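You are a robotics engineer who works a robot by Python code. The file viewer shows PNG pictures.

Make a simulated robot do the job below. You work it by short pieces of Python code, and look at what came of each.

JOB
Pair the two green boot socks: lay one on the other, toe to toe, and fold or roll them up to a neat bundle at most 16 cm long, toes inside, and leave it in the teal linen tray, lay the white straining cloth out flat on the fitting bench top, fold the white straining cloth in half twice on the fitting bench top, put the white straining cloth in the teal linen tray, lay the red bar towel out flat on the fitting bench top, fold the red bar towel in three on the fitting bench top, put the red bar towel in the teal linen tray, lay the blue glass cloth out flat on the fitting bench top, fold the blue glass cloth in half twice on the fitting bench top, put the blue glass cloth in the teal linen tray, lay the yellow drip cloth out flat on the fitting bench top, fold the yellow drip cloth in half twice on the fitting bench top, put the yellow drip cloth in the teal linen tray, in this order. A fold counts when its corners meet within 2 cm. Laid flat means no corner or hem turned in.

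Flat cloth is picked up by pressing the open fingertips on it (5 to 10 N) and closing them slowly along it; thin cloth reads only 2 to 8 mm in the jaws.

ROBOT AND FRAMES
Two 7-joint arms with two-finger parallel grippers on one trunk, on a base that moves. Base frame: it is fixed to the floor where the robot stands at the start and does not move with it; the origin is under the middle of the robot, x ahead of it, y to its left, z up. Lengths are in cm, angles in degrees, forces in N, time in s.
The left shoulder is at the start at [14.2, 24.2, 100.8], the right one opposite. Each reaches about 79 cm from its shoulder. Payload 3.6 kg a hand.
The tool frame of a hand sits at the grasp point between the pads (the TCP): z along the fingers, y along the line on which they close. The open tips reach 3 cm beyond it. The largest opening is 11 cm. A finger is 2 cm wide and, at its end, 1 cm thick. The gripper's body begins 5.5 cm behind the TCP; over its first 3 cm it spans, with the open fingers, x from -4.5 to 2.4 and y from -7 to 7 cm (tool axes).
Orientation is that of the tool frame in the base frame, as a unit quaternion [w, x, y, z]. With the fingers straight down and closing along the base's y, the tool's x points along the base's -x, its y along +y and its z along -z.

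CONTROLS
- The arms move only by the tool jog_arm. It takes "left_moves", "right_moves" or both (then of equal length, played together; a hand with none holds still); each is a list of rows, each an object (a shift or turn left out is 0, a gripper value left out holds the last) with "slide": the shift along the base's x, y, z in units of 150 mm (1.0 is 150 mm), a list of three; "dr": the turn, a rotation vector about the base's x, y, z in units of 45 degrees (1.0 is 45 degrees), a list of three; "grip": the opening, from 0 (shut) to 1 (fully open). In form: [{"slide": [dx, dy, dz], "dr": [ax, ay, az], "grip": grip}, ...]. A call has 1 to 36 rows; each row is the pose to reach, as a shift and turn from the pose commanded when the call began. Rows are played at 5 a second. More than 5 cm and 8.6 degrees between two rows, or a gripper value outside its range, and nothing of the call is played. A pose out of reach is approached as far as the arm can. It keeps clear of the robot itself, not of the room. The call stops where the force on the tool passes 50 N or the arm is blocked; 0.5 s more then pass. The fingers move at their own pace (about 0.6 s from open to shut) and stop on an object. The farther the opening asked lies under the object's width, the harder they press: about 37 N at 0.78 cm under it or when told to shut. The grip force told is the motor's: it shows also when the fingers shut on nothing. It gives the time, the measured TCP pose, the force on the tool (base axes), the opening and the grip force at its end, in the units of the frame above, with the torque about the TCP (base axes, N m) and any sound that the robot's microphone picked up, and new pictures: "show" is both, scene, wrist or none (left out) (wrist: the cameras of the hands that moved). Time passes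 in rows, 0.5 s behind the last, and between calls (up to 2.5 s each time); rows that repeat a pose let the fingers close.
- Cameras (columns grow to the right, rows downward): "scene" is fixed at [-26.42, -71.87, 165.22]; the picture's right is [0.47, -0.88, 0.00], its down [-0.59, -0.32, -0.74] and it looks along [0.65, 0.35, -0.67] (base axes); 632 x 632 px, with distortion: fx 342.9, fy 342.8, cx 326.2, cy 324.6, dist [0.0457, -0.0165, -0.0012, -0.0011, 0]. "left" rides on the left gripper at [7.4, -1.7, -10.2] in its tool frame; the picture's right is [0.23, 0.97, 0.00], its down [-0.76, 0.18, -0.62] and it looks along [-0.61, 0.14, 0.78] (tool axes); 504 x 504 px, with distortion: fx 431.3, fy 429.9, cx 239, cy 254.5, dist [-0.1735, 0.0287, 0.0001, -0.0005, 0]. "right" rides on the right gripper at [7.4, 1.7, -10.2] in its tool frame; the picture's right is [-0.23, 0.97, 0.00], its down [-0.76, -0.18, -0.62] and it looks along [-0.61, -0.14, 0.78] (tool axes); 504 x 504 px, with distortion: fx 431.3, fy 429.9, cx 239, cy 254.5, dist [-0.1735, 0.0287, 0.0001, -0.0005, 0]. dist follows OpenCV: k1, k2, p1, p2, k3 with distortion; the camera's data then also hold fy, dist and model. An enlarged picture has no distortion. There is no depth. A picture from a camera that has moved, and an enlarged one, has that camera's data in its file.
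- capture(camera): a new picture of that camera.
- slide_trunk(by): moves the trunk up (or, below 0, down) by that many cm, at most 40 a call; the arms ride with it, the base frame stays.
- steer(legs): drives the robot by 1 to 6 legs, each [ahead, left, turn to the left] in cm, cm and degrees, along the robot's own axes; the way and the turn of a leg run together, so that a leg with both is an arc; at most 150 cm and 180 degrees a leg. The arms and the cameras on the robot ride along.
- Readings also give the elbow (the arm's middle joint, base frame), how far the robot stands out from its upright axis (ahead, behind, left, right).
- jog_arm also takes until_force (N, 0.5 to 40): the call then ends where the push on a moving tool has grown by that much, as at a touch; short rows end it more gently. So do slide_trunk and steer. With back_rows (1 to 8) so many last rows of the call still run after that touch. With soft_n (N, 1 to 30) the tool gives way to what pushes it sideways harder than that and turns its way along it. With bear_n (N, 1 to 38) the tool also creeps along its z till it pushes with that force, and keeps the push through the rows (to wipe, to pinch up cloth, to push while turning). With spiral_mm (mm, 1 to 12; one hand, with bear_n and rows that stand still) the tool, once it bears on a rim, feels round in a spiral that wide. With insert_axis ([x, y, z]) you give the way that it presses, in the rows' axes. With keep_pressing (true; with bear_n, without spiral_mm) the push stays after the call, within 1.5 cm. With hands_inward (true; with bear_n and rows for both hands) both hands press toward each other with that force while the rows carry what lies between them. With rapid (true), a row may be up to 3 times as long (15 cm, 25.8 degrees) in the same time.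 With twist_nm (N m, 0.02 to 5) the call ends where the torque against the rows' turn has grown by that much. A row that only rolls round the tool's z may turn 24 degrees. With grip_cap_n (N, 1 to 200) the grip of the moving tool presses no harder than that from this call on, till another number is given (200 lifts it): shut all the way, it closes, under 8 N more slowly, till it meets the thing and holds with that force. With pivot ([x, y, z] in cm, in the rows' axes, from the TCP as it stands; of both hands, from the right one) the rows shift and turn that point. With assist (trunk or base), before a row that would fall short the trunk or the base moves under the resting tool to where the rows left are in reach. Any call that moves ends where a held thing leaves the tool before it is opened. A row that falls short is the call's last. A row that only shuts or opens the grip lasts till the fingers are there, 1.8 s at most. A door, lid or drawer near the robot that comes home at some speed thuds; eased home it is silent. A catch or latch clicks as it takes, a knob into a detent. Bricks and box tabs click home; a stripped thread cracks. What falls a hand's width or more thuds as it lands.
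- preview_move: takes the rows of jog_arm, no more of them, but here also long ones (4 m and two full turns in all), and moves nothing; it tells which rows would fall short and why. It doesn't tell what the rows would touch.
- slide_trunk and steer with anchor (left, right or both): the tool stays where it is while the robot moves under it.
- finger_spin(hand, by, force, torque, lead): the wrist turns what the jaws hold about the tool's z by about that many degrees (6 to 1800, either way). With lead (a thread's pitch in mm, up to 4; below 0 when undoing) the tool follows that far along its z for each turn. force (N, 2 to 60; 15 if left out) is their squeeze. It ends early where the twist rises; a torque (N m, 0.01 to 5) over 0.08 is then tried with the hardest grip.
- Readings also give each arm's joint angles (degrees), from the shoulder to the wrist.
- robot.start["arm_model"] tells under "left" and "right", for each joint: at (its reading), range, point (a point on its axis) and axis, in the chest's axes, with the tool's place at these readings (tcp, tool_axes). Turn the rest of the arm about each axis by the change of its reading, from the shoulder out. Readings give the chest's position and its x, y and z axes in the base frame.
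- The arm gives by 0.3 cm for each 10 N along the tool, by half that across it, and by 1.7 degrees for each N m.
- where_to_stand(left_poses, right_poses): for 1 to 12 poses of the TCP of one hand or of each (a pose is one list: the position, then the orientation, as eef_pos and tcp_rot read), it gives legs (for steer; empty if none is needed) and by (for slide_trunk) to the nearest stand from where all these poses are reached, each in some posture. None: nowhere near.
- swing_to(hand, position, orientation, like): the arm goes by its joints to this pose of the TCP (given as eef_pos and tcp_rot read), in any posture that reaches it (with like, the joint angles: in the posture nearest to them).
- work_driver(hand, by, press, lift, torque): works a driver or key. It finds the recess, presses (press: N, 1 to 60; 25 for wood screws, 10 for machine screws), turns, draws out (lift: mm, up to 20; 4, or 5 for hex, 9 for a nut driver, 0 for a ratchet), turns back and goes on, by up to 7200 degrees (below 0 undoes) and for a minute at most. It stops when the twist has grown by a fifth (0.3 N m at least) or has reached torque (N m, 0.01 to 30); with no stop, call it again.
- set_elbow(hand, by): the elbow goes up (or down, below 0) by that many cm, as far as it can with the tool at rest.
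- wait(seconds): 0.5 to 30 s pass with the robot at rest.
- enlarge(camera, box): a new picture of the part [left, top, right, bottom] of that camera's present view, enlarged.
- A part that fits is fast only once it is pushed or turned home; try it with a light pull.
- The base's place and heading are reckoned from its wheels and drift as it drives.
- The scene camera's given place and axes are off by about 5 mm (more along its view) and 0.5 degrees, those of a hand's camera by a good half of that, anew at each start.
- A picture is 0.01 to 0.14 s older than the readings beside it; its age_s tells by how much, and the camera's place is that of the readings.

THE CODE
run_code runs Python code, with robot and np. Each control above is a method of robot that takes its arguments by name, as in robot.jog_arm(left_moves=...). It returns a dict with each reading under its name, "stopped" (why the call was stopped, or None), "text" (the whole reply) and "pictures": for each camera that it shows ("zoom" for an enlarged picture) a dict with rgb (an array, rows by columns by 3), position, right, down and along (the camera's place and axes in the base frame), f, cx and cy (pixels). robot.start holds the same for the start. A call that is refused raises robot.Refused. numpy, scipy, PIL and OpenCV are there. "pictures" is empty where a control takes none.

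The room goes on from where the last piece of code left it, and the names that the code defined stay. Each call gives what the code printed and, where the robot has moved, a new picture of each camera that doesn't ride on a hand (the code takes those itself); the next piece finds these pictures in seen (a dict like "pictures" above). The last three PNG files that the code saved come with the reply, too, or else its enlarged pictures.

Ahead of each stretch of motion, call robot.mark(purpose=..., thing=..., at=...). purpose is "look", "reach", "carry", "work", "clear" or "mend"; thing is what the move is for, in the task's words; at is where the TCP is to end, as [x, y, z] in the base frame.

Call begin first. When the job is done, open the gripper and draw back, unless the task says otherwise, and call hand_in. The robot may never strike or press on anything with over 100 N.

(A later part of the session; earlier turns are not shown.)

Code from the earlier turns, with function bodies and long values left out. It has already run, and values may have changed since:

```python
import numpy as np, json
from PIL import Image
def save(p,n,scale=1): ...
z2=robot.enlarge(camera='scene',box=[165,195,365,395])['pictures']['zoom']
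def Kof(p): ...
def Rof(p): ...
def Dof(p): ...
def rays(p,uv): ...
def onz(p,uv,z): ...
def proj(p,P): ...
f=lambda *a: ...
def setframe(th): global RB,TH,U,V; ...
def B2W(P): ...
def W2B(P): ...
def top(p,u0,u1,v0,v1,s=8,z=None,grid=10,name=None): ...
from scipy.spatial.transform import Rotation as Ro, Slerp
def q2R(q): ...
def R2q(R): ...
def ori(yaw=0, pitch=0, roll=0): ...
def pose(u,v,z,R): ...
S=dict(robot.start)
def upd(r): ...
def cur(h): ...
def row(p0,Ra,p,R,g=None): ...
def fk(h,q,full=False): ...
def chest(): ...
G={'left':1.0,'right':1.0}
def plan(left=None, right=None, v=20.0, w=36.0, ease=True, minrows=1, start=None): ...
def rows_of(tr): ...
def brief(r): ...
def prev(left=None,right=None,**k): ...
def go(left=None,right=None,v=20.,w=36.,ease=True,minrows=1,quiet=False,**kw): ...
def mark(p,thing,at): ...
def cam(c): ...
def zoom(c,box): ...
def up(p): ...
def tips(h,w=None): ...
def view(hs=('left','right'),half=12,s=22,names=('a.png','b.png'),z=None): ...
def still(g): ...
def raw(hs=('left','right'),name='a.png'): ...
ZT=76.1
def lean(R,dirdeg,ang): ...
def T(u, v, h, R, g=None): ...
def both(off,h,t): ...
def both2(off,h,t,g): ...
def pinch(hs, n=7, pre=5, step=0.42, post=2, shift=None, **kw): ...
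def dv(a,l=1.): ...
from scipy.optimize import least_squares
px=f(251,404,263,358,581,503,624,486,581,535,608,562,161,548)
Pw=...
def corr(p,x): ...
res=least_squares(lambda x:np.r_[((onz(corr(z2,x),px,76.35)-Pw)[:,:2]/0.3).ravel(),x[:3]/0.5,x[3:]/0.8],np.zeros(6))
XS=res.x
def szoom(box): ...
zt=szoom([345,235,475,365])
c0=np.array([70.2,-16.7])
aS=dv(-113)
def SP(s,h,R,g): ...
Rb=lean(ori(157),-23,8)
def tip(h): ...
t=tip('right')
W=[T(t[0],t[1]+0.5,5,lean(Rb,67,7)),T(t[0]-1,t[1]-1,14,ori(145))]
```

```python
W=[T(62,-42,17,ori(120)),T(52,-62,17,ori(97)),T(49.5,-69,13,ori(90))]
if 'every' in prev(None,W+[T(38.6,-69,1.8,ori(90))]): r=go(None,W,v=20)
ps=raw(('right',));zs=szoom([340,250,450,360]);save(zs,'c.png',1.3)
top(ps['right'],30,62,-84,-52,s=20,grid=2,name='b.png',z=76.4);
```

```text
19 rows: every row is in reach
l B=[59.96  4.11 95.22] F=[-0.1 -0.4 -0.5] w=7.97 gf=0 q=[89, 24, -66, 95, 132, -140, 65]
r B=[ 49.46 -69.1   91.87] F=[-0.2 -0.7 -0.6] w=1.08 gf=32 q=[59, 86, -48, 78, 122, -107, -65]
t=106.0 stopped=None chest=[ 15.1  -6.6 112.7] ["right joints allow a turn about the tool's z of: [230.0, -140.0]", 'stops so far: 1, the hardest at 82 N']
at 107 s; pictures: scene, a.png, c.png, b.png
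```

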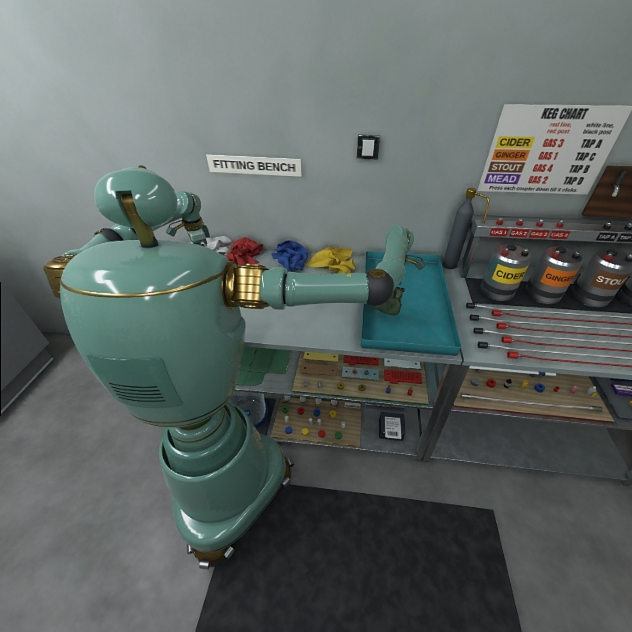

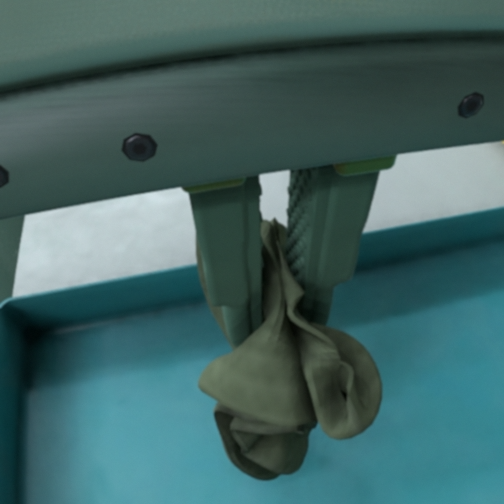

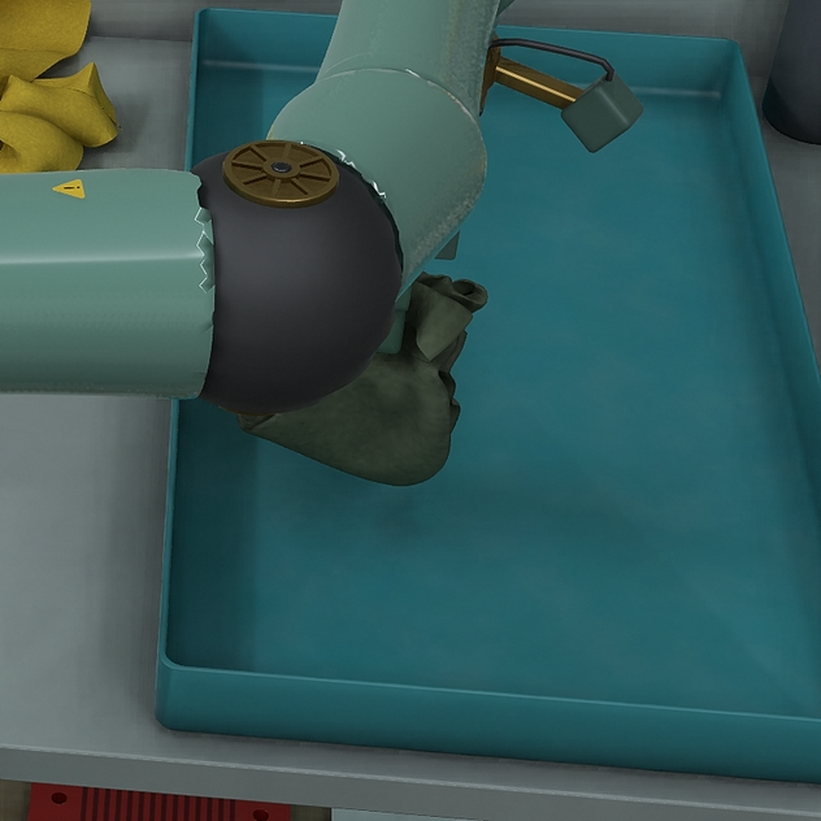

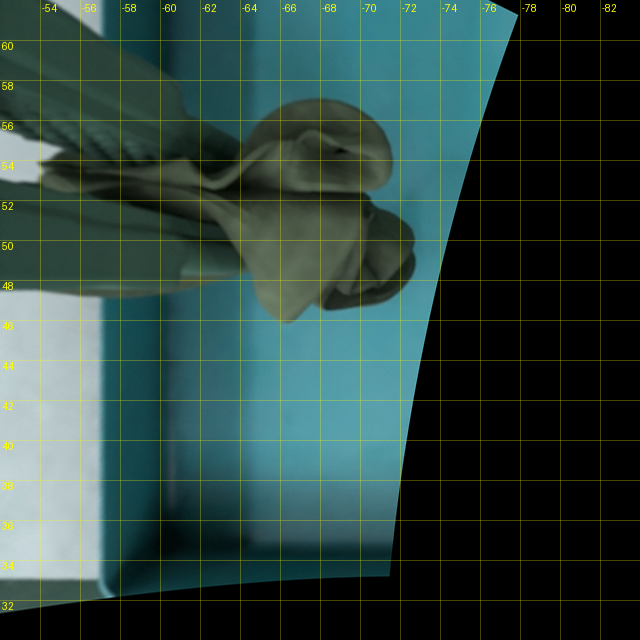

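```python
Rp=lean(ori(90),0,10)
W=[T(47.5,-69.5,9.5,lean(ori(90),0,15)),T(44,-69.5,6.8,lean(ori(90),0,20)),T(40.8,-69.5,4,lean(ori(90),0,17)),T(38.8,-69.5,2.0,Rp)]
r=go(None,W,v=8,w=30)
p1=raw(('right',),'b.png')
mark('clear','green boot socks bundle',[40,-69,92])
go(None,[T(39.3,-69.5,2.2,Rp,3.0)],minrows=3,quiet=True)
W=[T(39.3,-69.5,7,lean(ori(88),0,6),3.4),T(40,-66,16,ori(60),6)]
r=go(None,W,v=12)
ps=raw(('right',));zs=szoom([350,295,410,355]);save(zs,'c.png',1.3)
```

```text
l B=[59.96  4.12 95.22] F=[-0.4 -0.8  0.2] w=7.97 gf=0 q=[89, 24, -66, 95, 132, -140, 65]
r B=[ 38.42 -69.65  81.33] F=[ 0.6 -0.4  0.9] w=1.07 gf=31 q=[45, 106, -76, 96, 119, -44, -95]
t=109.2 stopped=None chest=[ 15.1  -6.6 112.6] ["right joints allow a turn about the tool's z of: [300.0, -90.0]", 'stops so far: 1, the hardest at 82 N']
l B=[59.96  4.11 95.22] F=[ 0.1 -0.  -0.3] w=7.97 gf=0 q=[89, 24, -66, 94, 131, -140, 65]
r B=[ 40.13 -66.21  95.23] F=[0.  0.3 0.2] w=5.96 gf=0 q=[39, 115, -49, 102, 134, -79, -46]
t=113.6 stopped=None chest=[ 15.   -6.6 112.7] ["right joints allow a turn about the tool's z of: [250.0, -140.0]", 'stops so far: 1, the hardest at 82 N']
at 114 s; pictures: scene, b.png, a.png, c.png
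```

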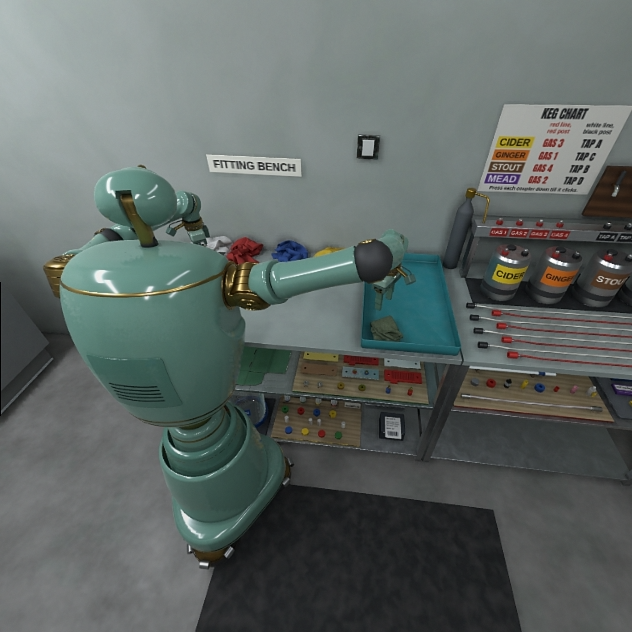

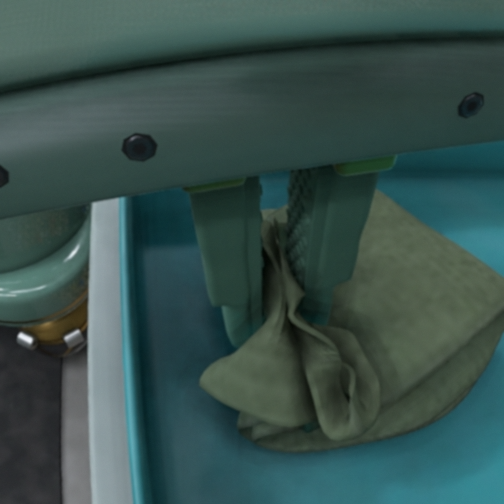

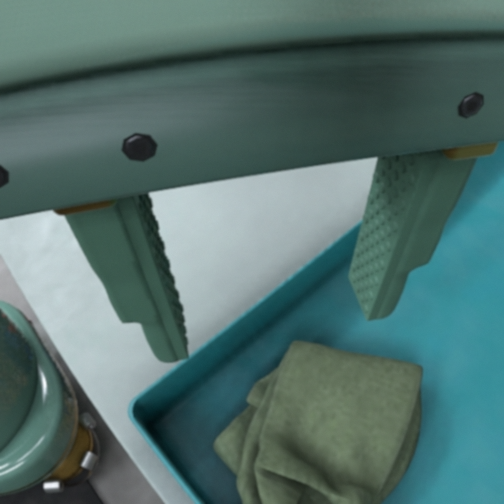

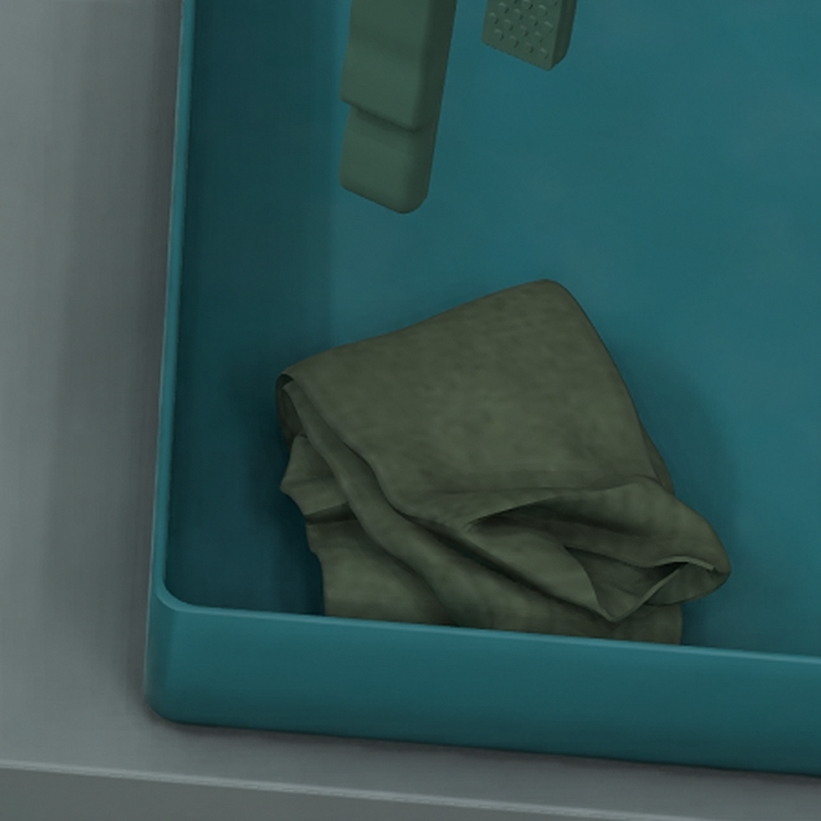

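```python
top(zs,30,56,-82,-56,s=22,grid=2,name='t1.png',z=78.3);top(ps['right'],30,56,-82,-56,s=22,grid=2,name='t2.png',z=78.3)
def hs_(names,out):
    I=[Image.open(n).convert('RGB') for n in names];H=max(i.height for i in I);O=Image.new('RGB',(sum(i.width for i in I),H));x=0
    for i in I:O.paste(i,(x,0));x+=i.width
    O.save(out)
hs_(['t1.png','t2.png'],'a.png')
top(corr(z2,XS),70,110,-10,40,s=20,grid=5,name='b.png');save(szoom([170,215,240,285]),'c.png')
```

```text
at 114 s; pictures: a.png, b.png, c.png
```

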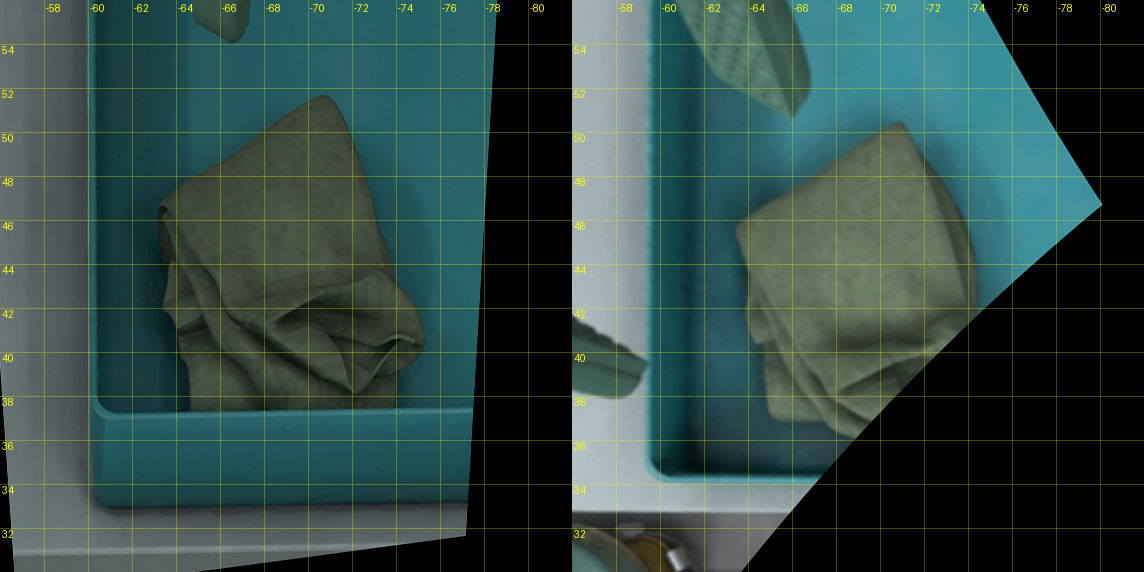

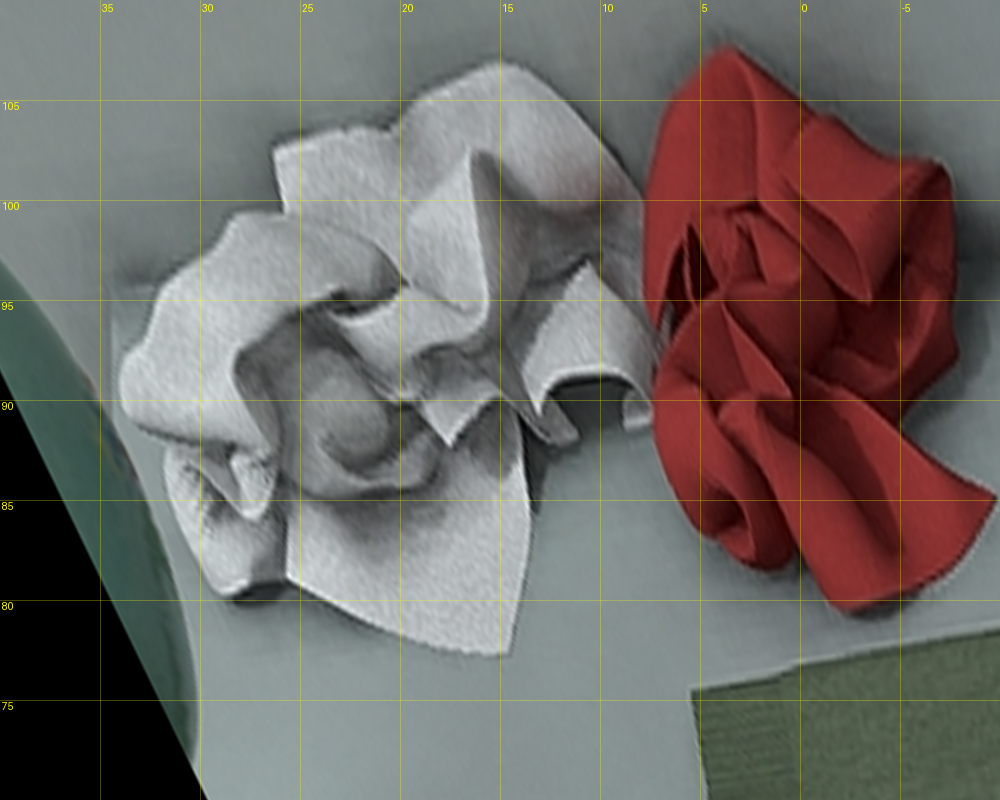

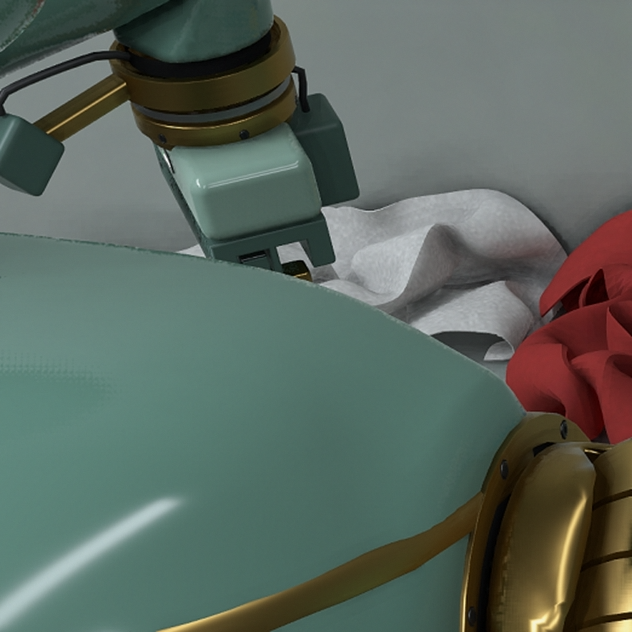

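```python
mark('work','snug the green boot socks bundle',T(49,-69.5,1.2,ori(20))[0])
W=[T(48,-68,10,ori(38),4),T(52.6,-69,5,ori(24),3),T(52.6,-69.2,1.2,ori(22),3)]
if 'every' in prev(None,W): 
    go(None,W,v=14,quiet=True)
    r=go(None,[T(48.6,-69.6,1.2,ori(18),3)],v=4)
    mark('clear','green boot socks bundle',[43,-70,94])
    r=go(None,[T(49.6,-69.6,3,ori(20),3),T(48,-70,9,ori(45),6),T(42.5,-71,15,ori(88),9)],v=14)
ps=raw(('right',));zs=szoom([350,295,410,355]);save(zs,'c.png',1.3);top(ps['right'],30,56,-82,-56,s=26,grid=2,name='b.png',z=78.0);
```

```text
7 rows: every row is in reach
l B=[59.96  4.11 95.22] F=[-0.5 -0.8  1.2] w=7.97 gf=0 q=[89, 24, -67, 95, 132, -141, 65]
r B=[ 48.49 -69.7   80.1 ] F=[-0.1 -0.2 -0.2] w=2.96 gf=0 q=[22, 71, -11, 72, 105, -100, -1]
t=118.0 stopped=None chest=[ 15.2  -6.5 112.5] ["right joints allow a turn about the tool's z of: [170.0, -180.0]", 'stops so far: 1, the hardest at 82 N']
l B=[59.96  4.11 95.22] F=[ 0.3 -0.4  0.7] w=7.97 gf=0 q=[89, 24, -66, 94, 131, -140, 65]
r B=[ 42.34 -70.57  93.91] F=[ 0.2 -0.1 -0.1] w=8.96 gf=0 q=[-3, 70, 37, 87, 125, -141, -49]
t=121.4 stopped=None chest=[ 14.9  -6.6 112.8] ["right joints allow a turn about the tool's z of: [220.0, -140.0]", 'stops so far: 1, the hardest at 82 N']
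at 121 s; pictures: scene, a.png, c.png, b.png
```

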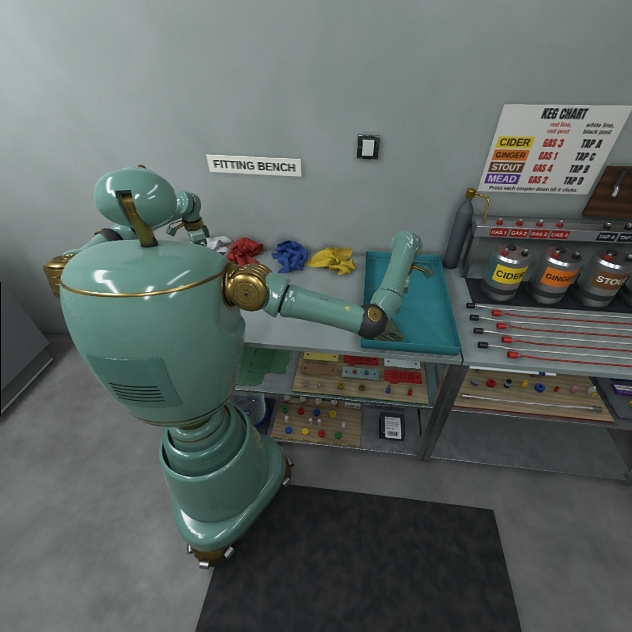

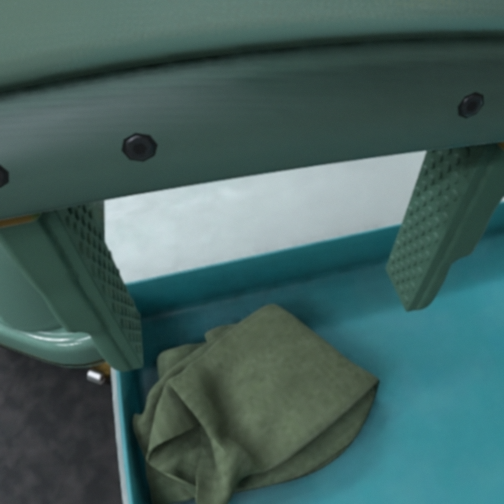

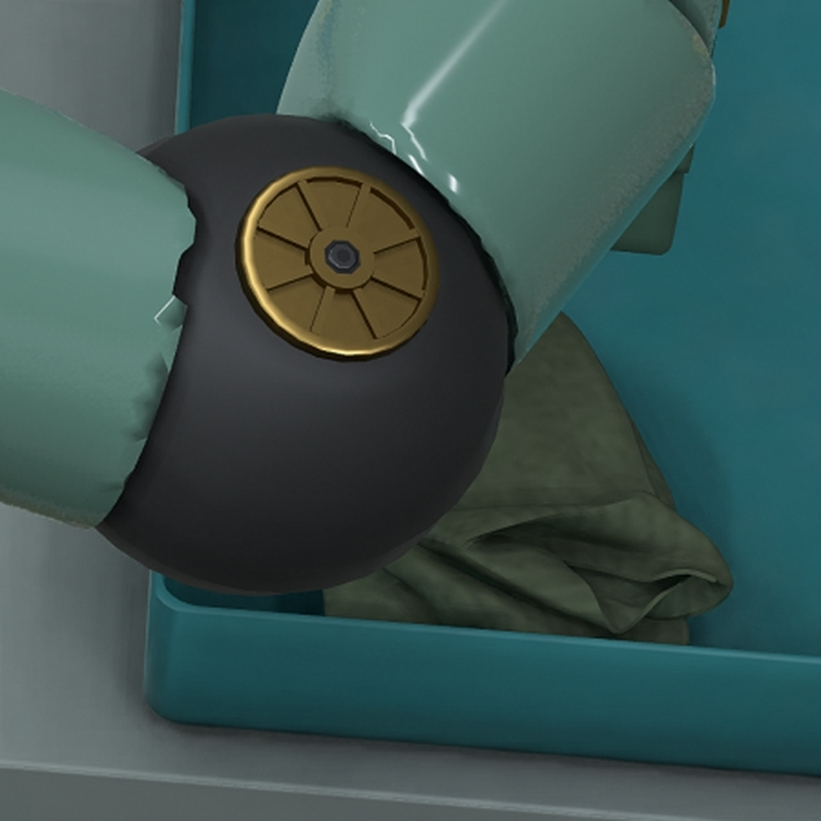

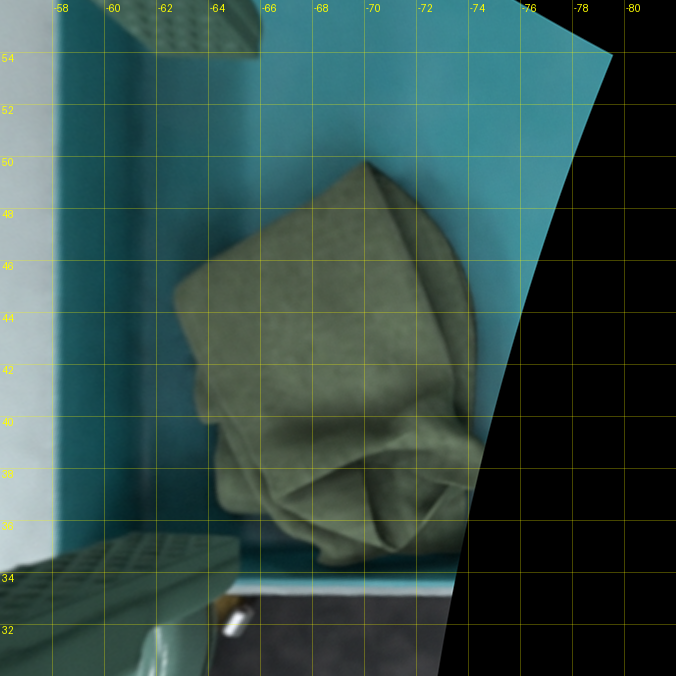

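```python
def brief(r):
    s=''
    for h in('left','right'):
        s+='%s tip=%s F=%s w=%.2f gf=%.0f q=%s elb=%s\n'%(h[0],tip(h).round(2),W2B(r[h+'_contact_force']).round(1),r[h+'_gripper_width'],r[h+'_grasp_force'],np.round(r[h+'_joint angles']).astype(int).tolist(),W2B(r[h+'_elbow']).round(0))
    extra=[l for l in r['text'].split('\n') if not any(l.startswith(k+':') for k in robot.start) and 'joints allow' not in l and 'stops so far' not in l]
    print(s+'t=%s stopped=%s chest=%s %s'%(r['time'],r['stopped'],W2B(r['chest position']).round(1),extra))
print(W2B(S['right_elbow']))
mark('reach','white straining cloth',[77,15,80])
L=[T(64,9,19,ori(-25,4)),T(70,14,20,ori(0,8),7)];Rw=[T(50,-52,19,ori(70)),T(54,-32,20,ori(50))]
if 'every' in prev(L,Rw): r=go(L,Rw,v=22)
pw=cam('left');Image.fromarray(up(zoom('left',[60,20,400,360]))).save('a.png');top(pw,68,104,0,40,s=22,grid=2,name='b.png');
```

```text
[ 15.16 -63.55 102.52]
12 rows: every row is in reach
l tip=[70.25 13.8  20.12] F=[-0.2 -1.4  0.3] w=7.02 gf=0 q=[95, 29, -65, 77, 119, -131, 89] elb=[ 43.  28. 110.]
r tip=[ 54.17 -32.24  20.41] F=[ 0.6 -0.1  0.6] w=8.96 gf=0 q=[-35, 132, 46, 114, 136, -82, 25] elb=[ 33. -55. 126.]
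t=125.1 stopped=None chest=[ 15.   -6.5 113. ] []
at 125 s; pictures: scene, a.png, b.png
```

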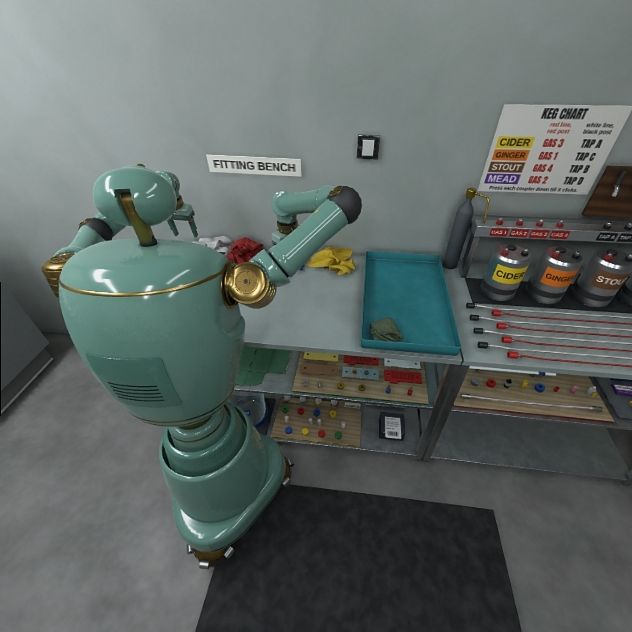

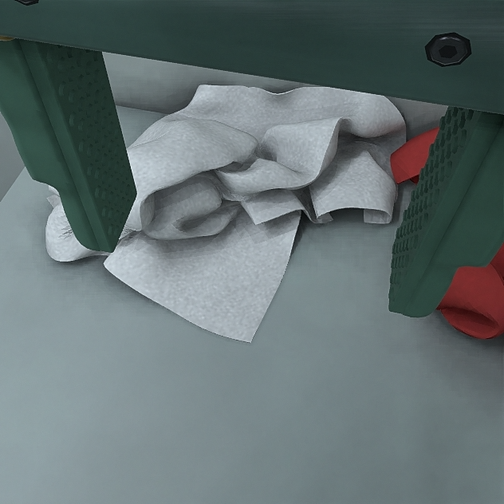

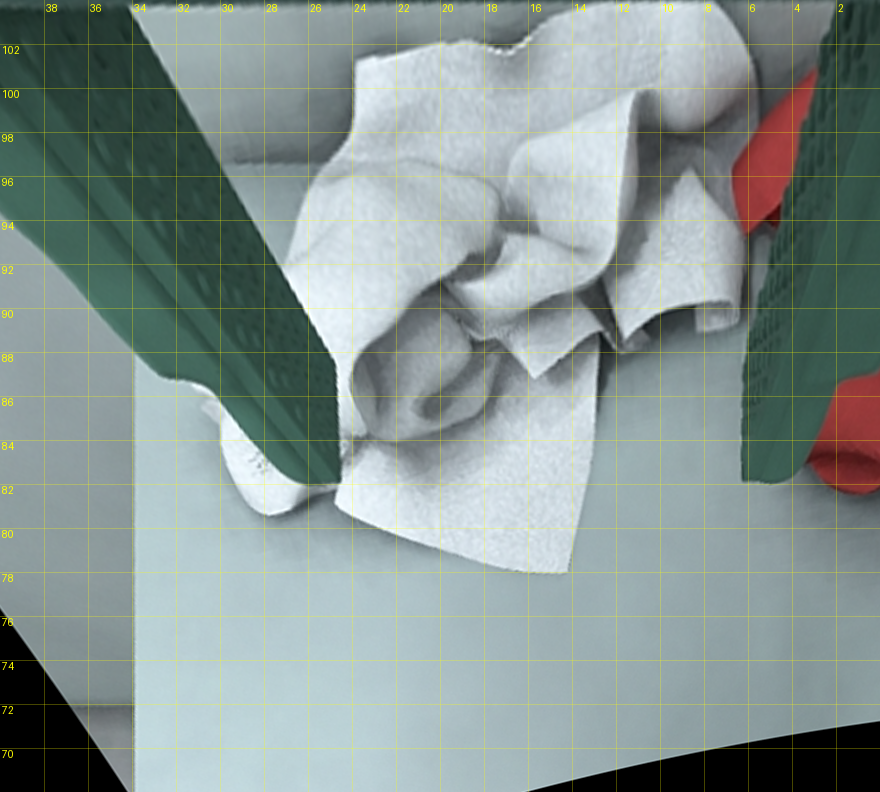

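```python
def swing(h,wp,like):
    r=upd(robot.swing_to(hand=h,position=[float(a) for a in B2W(wp[0])],orientation=R2q(wp[1]),like=like));brief(r);return r
wp=T(52,-30,20,ori(55,25))
mark('reach','white straining cloth',wp[0])
r=swing('right',wp,[60,45,-50,115,100,-125,35])
Ra=ori(33,22)
mark('reach','white straining cloth',T(80.6,16,0.3,Ra)[0])
L=[T(79,15.2,7,ori(27,19),3.6),T(80.7,16.0,2.0,Ra,3.6)]
if 'every' in prev(L,None): r=go(L,None,v=14)
ps=view(('left',),half=8,s=32)
```

```text
l tip=[70.27 13.85 20.1 ] F=[-0.1  1.1  0.2] w=7.02 gf=0 q=[95, 30, -65, 77, 119, -132, 90] elb=[ 44.  28. 110.]
r tip=[ 52.04 -30.12  20.14] F=[-0.  -0.6  0.3] w=8.96 gf=0 q=[61, 64, -34, 130, 121, -106, 35] elb=[ 28. -61. 104.]
t=128.6 stopped=None chest=[ 15.1  -6.6 112.8] []
7 rows: every row is in reach
l tip=[80.51 16.05  1.72] F=[ 0.6  0.1 -0.8] w=3.59 gf=0 q=[82, 11, -67, 38, 69, -89, 86] elb=[ 45.  18. 103.]
r tip=[ 52.04 -30.14  20.13] F=[ 0.3  0.2 -1.4] w=8.96 gf=0 q=[60, 65, -34, 130, 121, -105, 34] elb=[ 28. -61. 104.]
t=131.9 stopped=None chest=[ 15.1  -6.6 112.8] []
at 132 s; pictures: scene, t.png, a.png, b.png
```

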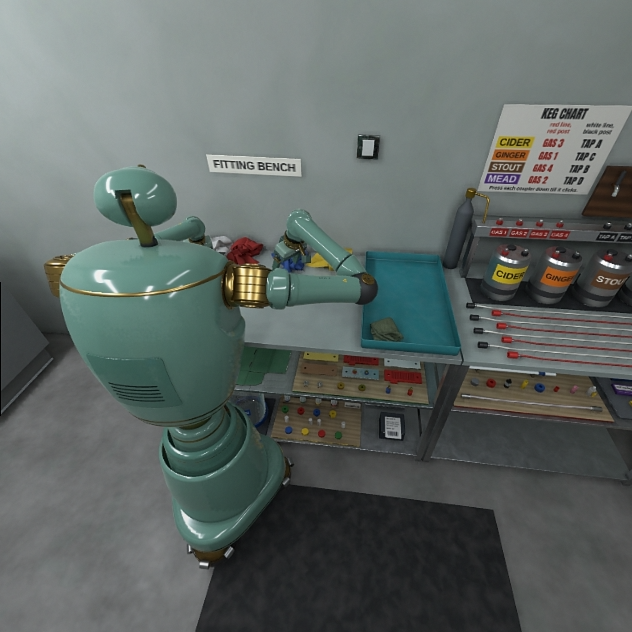

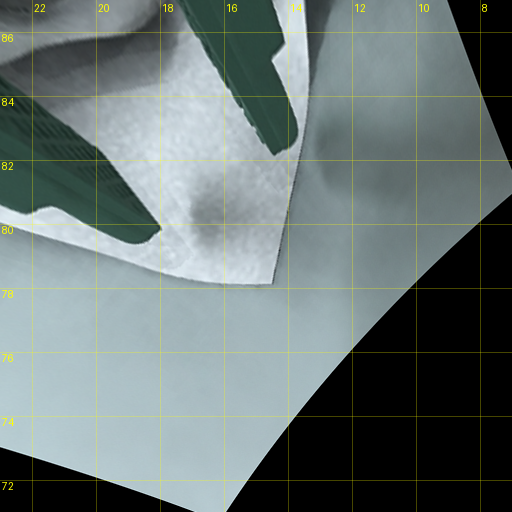

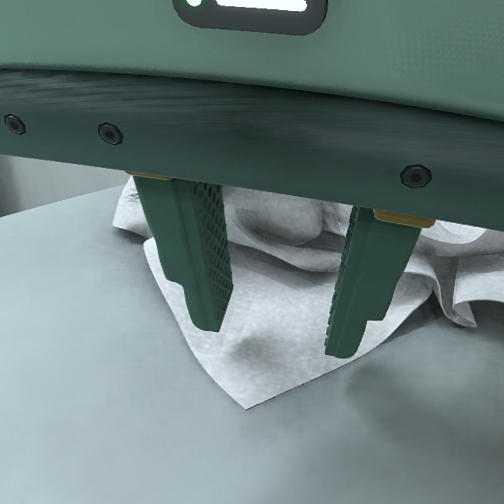

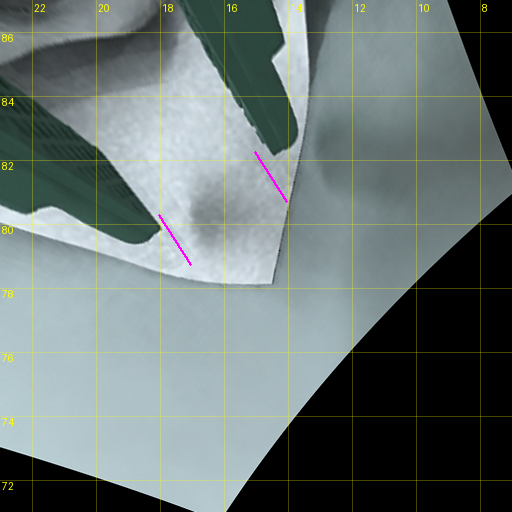

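```python
r=pinch(('left',),pre=7,step=0.45,post=1)
ps=raw(('left',))
```

```text
l tip=[81.03 16.44  0.74] F=[ 0.5 -0.   0.4] w=3.59 gf=0 q=[83, 8, -67, 30, 68, -85, 82] elb=[ 45.  16. 103.]
r tip=[ 52.08 -30.25  20.  ] F=[-0.  -0.1 -0.5] w=8.96 gf=0 q=[60, 65, -34, 130, 121, -106, 34] elb=[ 28. -61. 104.]
t=133.4 stopped=None chest=[ 15.1  -6.6 113. ] ['left_mean force: [0.45, 0.09, -0.25]', 'left hand out of reach, approached as far as the arm can: row 5 (row 5: the arm is stretched; short by 0.0 cm and 0.0 degrees)', 'right_mean force: [-0.06, 0.06, 0.16]']
at 133 s; pictures: scene, a.png
```

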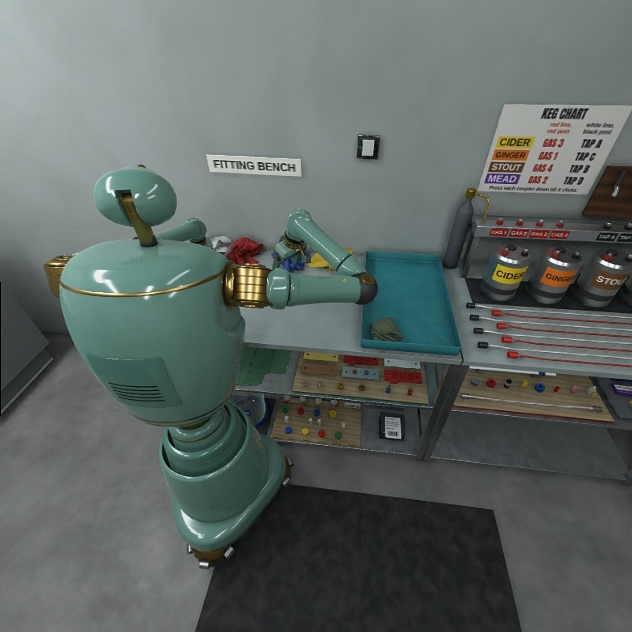

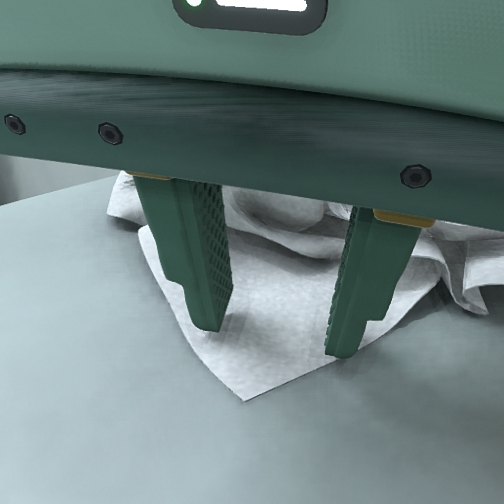

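```python
def pinch(hs,n=7,pre=5,step=0.42,post=2,shift=None,**kw):
    N=int(np.ceil(max(G[h] for h in hs)*11/step));mv={}
    for h in hs:
        s=B2W(list((shift or {}).get(h,(0,0)))+[0])/15
        mk=lambda f,g:{'slide':[float(a) for a in s*f],'dr':[0,0,0],'grip':float(max(0,g))}
        mv[h+'_moves']=[mk(0,G[h])]*pre+[mk((i+1)/N,G[h]*(1-(i+1)/N)) for i in range(N)]+[mk(1,0)]*post
    r=upd(robot.jog_arm(**mv,bear_n=n,**kw))
    for h in hs:G[h]=0. if r[h+'_gripper_width']<1.6 else r[h+'_gripper_width']/11
    brief(r);return r
G['left']=3.6/11
Ra=ori(30,32)
r=go([T(80.8,16.4,0.9,Ra)],None,v=8)
r=pinch(('left',),pre=4,step=0.45,post=1)
ps=raw(('left',))
```

```text
l tip=[80.59 16.48  0.89] F=[-0.   0.8 -0.2] w=3.59 gf=0 q=[78, 18, -71, 55, 58, -85, 94] elb=[ 43.  22. 100.]
r tip=[ 52.07 -30.2   20.02] F=[-0.1 -0.3  0.2] w=8.96 gf=0 q=[60, 65, -34, 130, 121, -105, 34] elb=[ 28. -61. 104.]
t=134.9 stopped=None chest=[ 15.   -6.5 113. ] []
l tip=[81.01 16.59  0.55] F=[-0.6  0.3  7. ] w=0.01 gf=29 q=[78, 18, -71, 52, 56, -82, 93] elb=[ 43.  21. 100.]
r tip=[ 51.89 -30.21  20.04] F=[ 0.2  0.  -0.7] w=8.96 gf=0 q=[60, 65, -34, 130, 121, -105, 34] elb=[ 28. -61. 104.]
t=139.3 stopped=None chest=[ 15.   -6.5 112.9] ['left_mean force: [-0.45, 0.01, 6.43]', 'right_mean force: [0.07, 0.02, -0.09]']
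at 139 s; pictures: scene, a.png
```

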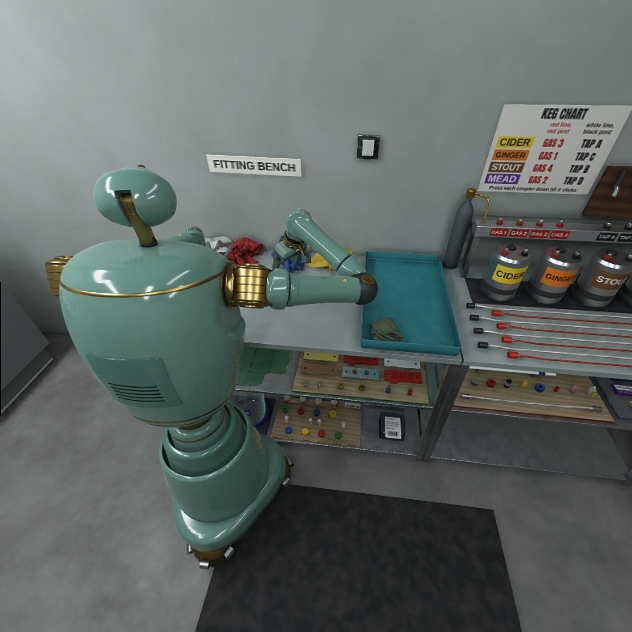

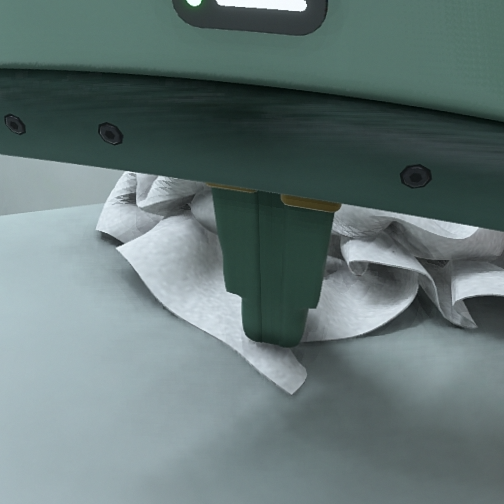

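```python
mark('work','lay out the white straining cloth',T(62,8,35,Ra)[0])
r=go([T(79.5,15.8,4,Ra)],None,v=8)
ps=raw(('left',))
```

```text
l tip=[79.61 16.04  3.64] F=[-0.2  0.7 -0.1] w=0.01 gf=29 q=[78, 20, -69, 60, 61, -93, 98] elb=[ 43.  23. 101.]
r tip=[ 51.91 -30.21  20.04] F=[-0.1 -0.5  0. ] w=8.96 gf=0 q=[60, 65, -34, 130, 121, -105, 34] elb=[ 28. -61. 104.]
t=140.6 stopped=None chest=[ 15.1  -6.5 112.9] []
at 141 s; pictures: scene, a.png
```

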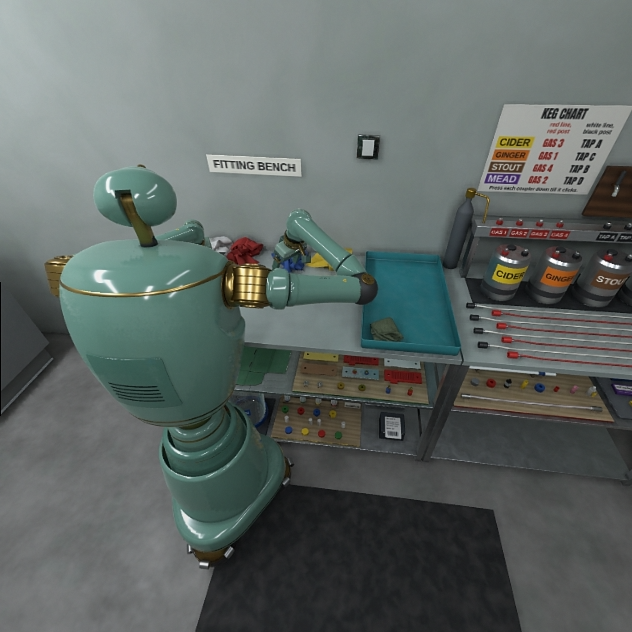

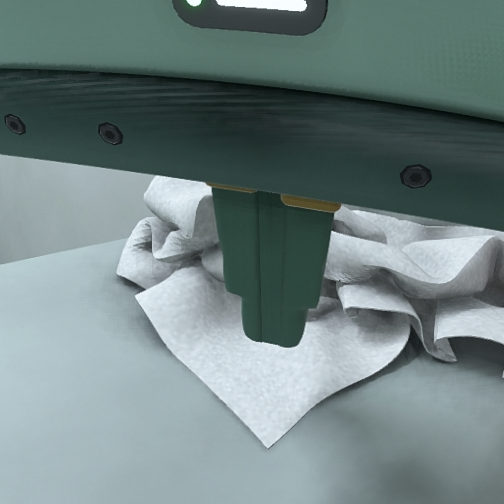

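```python
def rawpt(p,pts,z=None):
    # points given in the 180-degree-turned picture
    H,W=p['rgb'].shape[:2];a=np.array(pts,float).reshape(-1,2)
    return W2B(onz(p,np.c_[W-1-a[:,0],H-1-a[:,1]],ZT if z is None else z))
print(rawpt(ps['left'],[268,448,200,375,136,296,320,404,400,355],76.2))
top(ps['left'],72,92,6,28,s=32,grid=2,name='b.png');
```

```text
[[77.66 13.83 76.2 ]
 [78.57 18.2  76.2 ]
 [80.34 25.36 76.2 ]
 [80.83 13.92 76.2 ]
 [86.62 13.22 76.2 ]]
at 141 s; pictures: b.png
```

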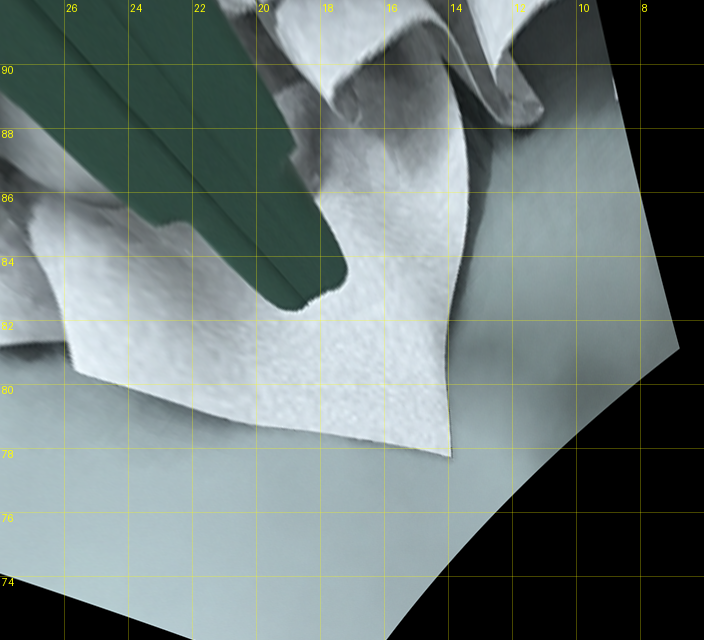

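```python
mark('mend','white straining cloth corner',T(71,12,0.2,ori(30,5))[0])
Ra=ori(36,32)
go([T(80.2,16.3,2.6,Ra,4.8),T(81.1,16.8,0.8,Ra,4.8)],None,v=5,minrows=4,quiet=True)
r=upd(robot.jog_arm(left_moves=[still(G['left'])]*3,bear_n=5));brief(r)
t=tip('left')
r=go([T(t[0]-10,t[1]-3.5,t[2]-0.42,ori(30,4))],None,v=7,w=20,bear_n=5)
p1=raw(('left',),'b.png')
r=pinch(('left',),pre=2,step=0.45,post=1)
ps=raw(('left',))
```

```text
l tip=[81.32 16.79  0.61] F=[-0.3  0.   4.6] w=4.80 gf=0 q=[79, 12, -70, 44, 56, -85, 97] elb=[ 44.  19. 101.]
r tip=[ 51.87 -30.23  20.04] F=[0.4 0.2 0.8] w=8.96 gf=0 q=[60, 65, -34, 130, 121, -105, 34] elb=[ 28. -61. 104.]
t=142.7 stopped=None chest=[ 15.   -6.5 112.9] ['left_mean force: [-0.26, 0.07, 1.67]', 'right_mean force: [0.21, -0.2, 0.35]']
l tip=[71.66 13.51  0.12] F=[1.3 1.4 7.7] w=4.79 gf=0 q=[74, 20, -58, 59, 87, -111, 96] elb=[42. 23. 99.]
r tip=[ 51.87 -30.24  20.04] F=[ 0.5  0.4 -0.3] w=8.96 gf=0 q=[60, 65, -34, 130, 121, -105, 34] elb=[ 28. -61. 104.]
t=144.8 stopped=None chest=[ 15.   -6.5 112.9] []
l tip=[71.49 13.48  0.08] F=[-0.2 -1.1  5.9] w=0.27 gf=5 q=[74, 20, -58, 59, 87, -111, 96] elb=[42. 23. 99.]
r tip=[ 52.05 -30.36  20.07] F=[-0.9 -0.3  0.1] w=8.96 gf=0 q=[60, 65, -34, 130, 121, -105, 34] elb=[ 28. -61. 104.]
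t=154.6 stopped=None chest=[ 15.   -6.5 112.9] ['left_mean force: [-0.03, 0.22, 6.98]', 'right_mean force: [0.03, 0.01, -0.04]']
at 155 s; pictures: scene, b.png, a.png
```

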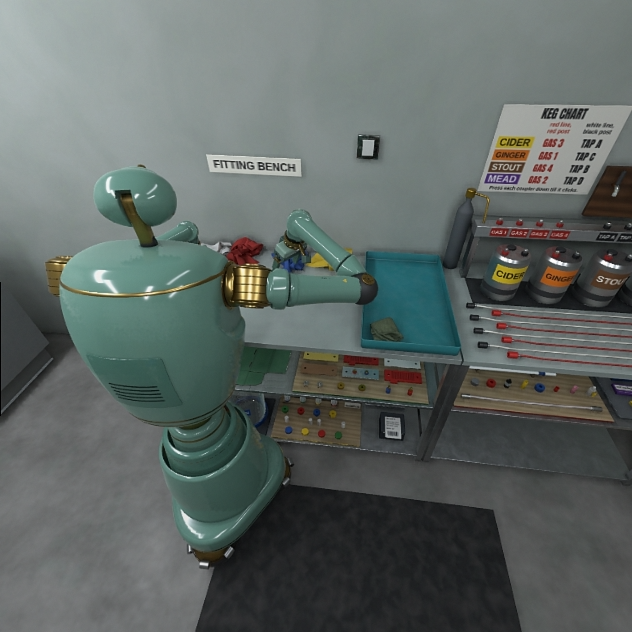

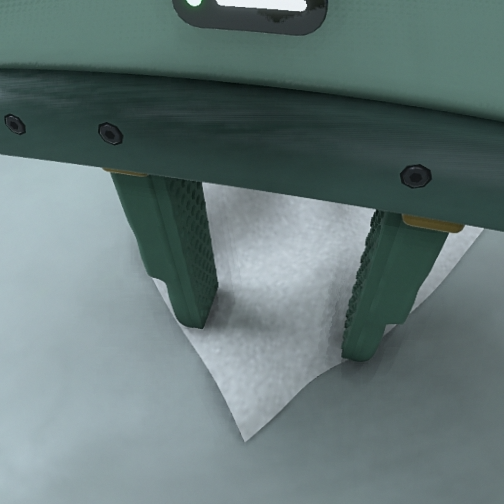

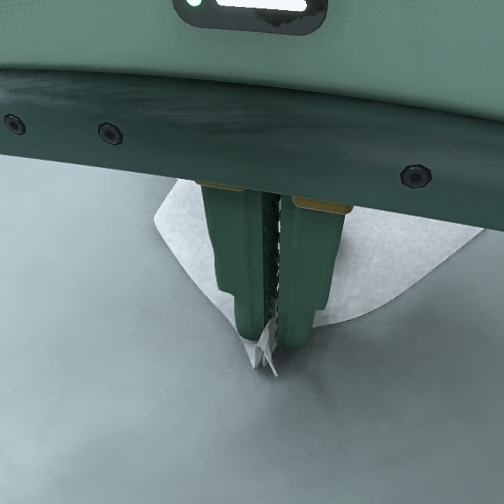

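```python
mark('work','lay out the white straining cloth',T(62,0,40,ori(-30,35))[0])
L=[T(68,12,8,ori(22,6)),T(62,7,22,ori(0,18)),T(60,-2,42,ori(-35,38))]
Rw=[T(50,-33,20,ori(58,30)),T(49,-36,20,ori(62,35)),T(48,-38,20,ori(66,42))]
if 'every' in prev(L,Rw): r=go(L,Rw,v=14)
ps=raw();save(szoom([180,170,330,320]),'c.png',1.3)
```

```text
13 rows: every row is in reach
l tip=[60.06 -1.99 41.59] F=[ 0.7 -0.4 -0.8] w=0.20 gf=37 q=[106, 20, -48, 105, 125, -135, 91] elb=[ 45.  23. 116.]
r tip=[ 47.92 -37.65  19.67] F=[-0.   0.4  0.3] w=8.96 gf=0 q=[38, 106, -37, 127, 147, -51, -45] elb=[ 14. -64. 119.]
t=159.6 stopped=None chest=[ 15.   -6.5 112.8] []
at 160 s; pictures: scene, a.png, c.png
```

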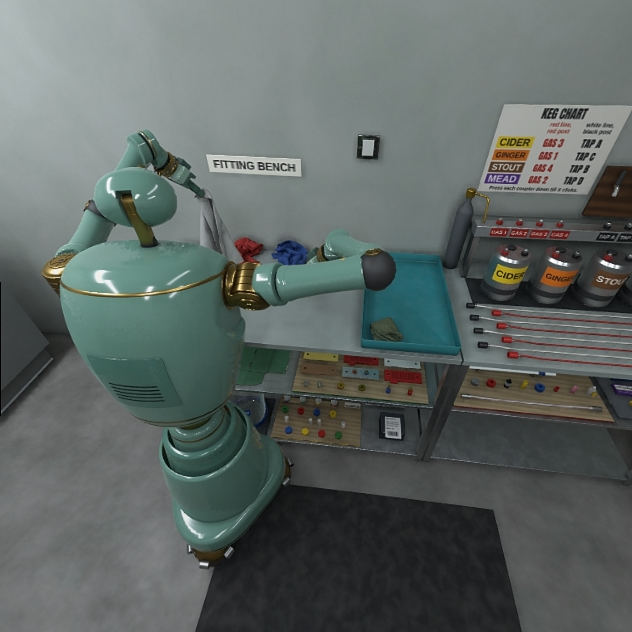

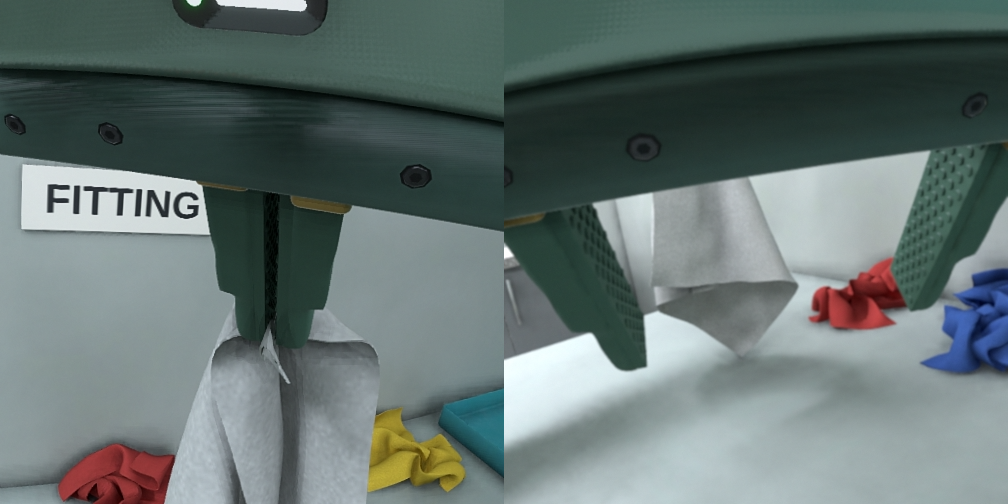

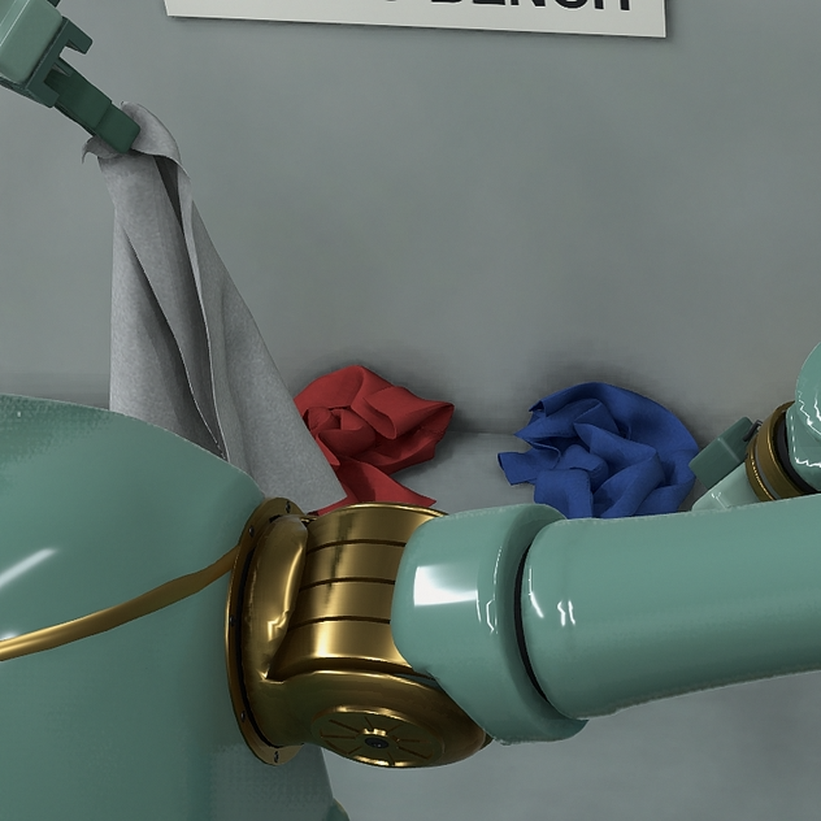

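```python
def uz(h,box):
    # enlarge by a box given in the turned picture
    l,t,r_,b=box;return zoom(h,[504-r_,504-b,504-l,504-t])
zr=uz('right',[110,165,330,385]);Image.fromarray(up(zr)).resize((900,900),Image.LANCZOS).save('a.png');print(zr['rgb'].shape)
print(W2B(zr['position']))
```

```text
(504, 504, 3)
[ 40.24 -50.03 100.94]
at 163 s; pictures: a.png
```

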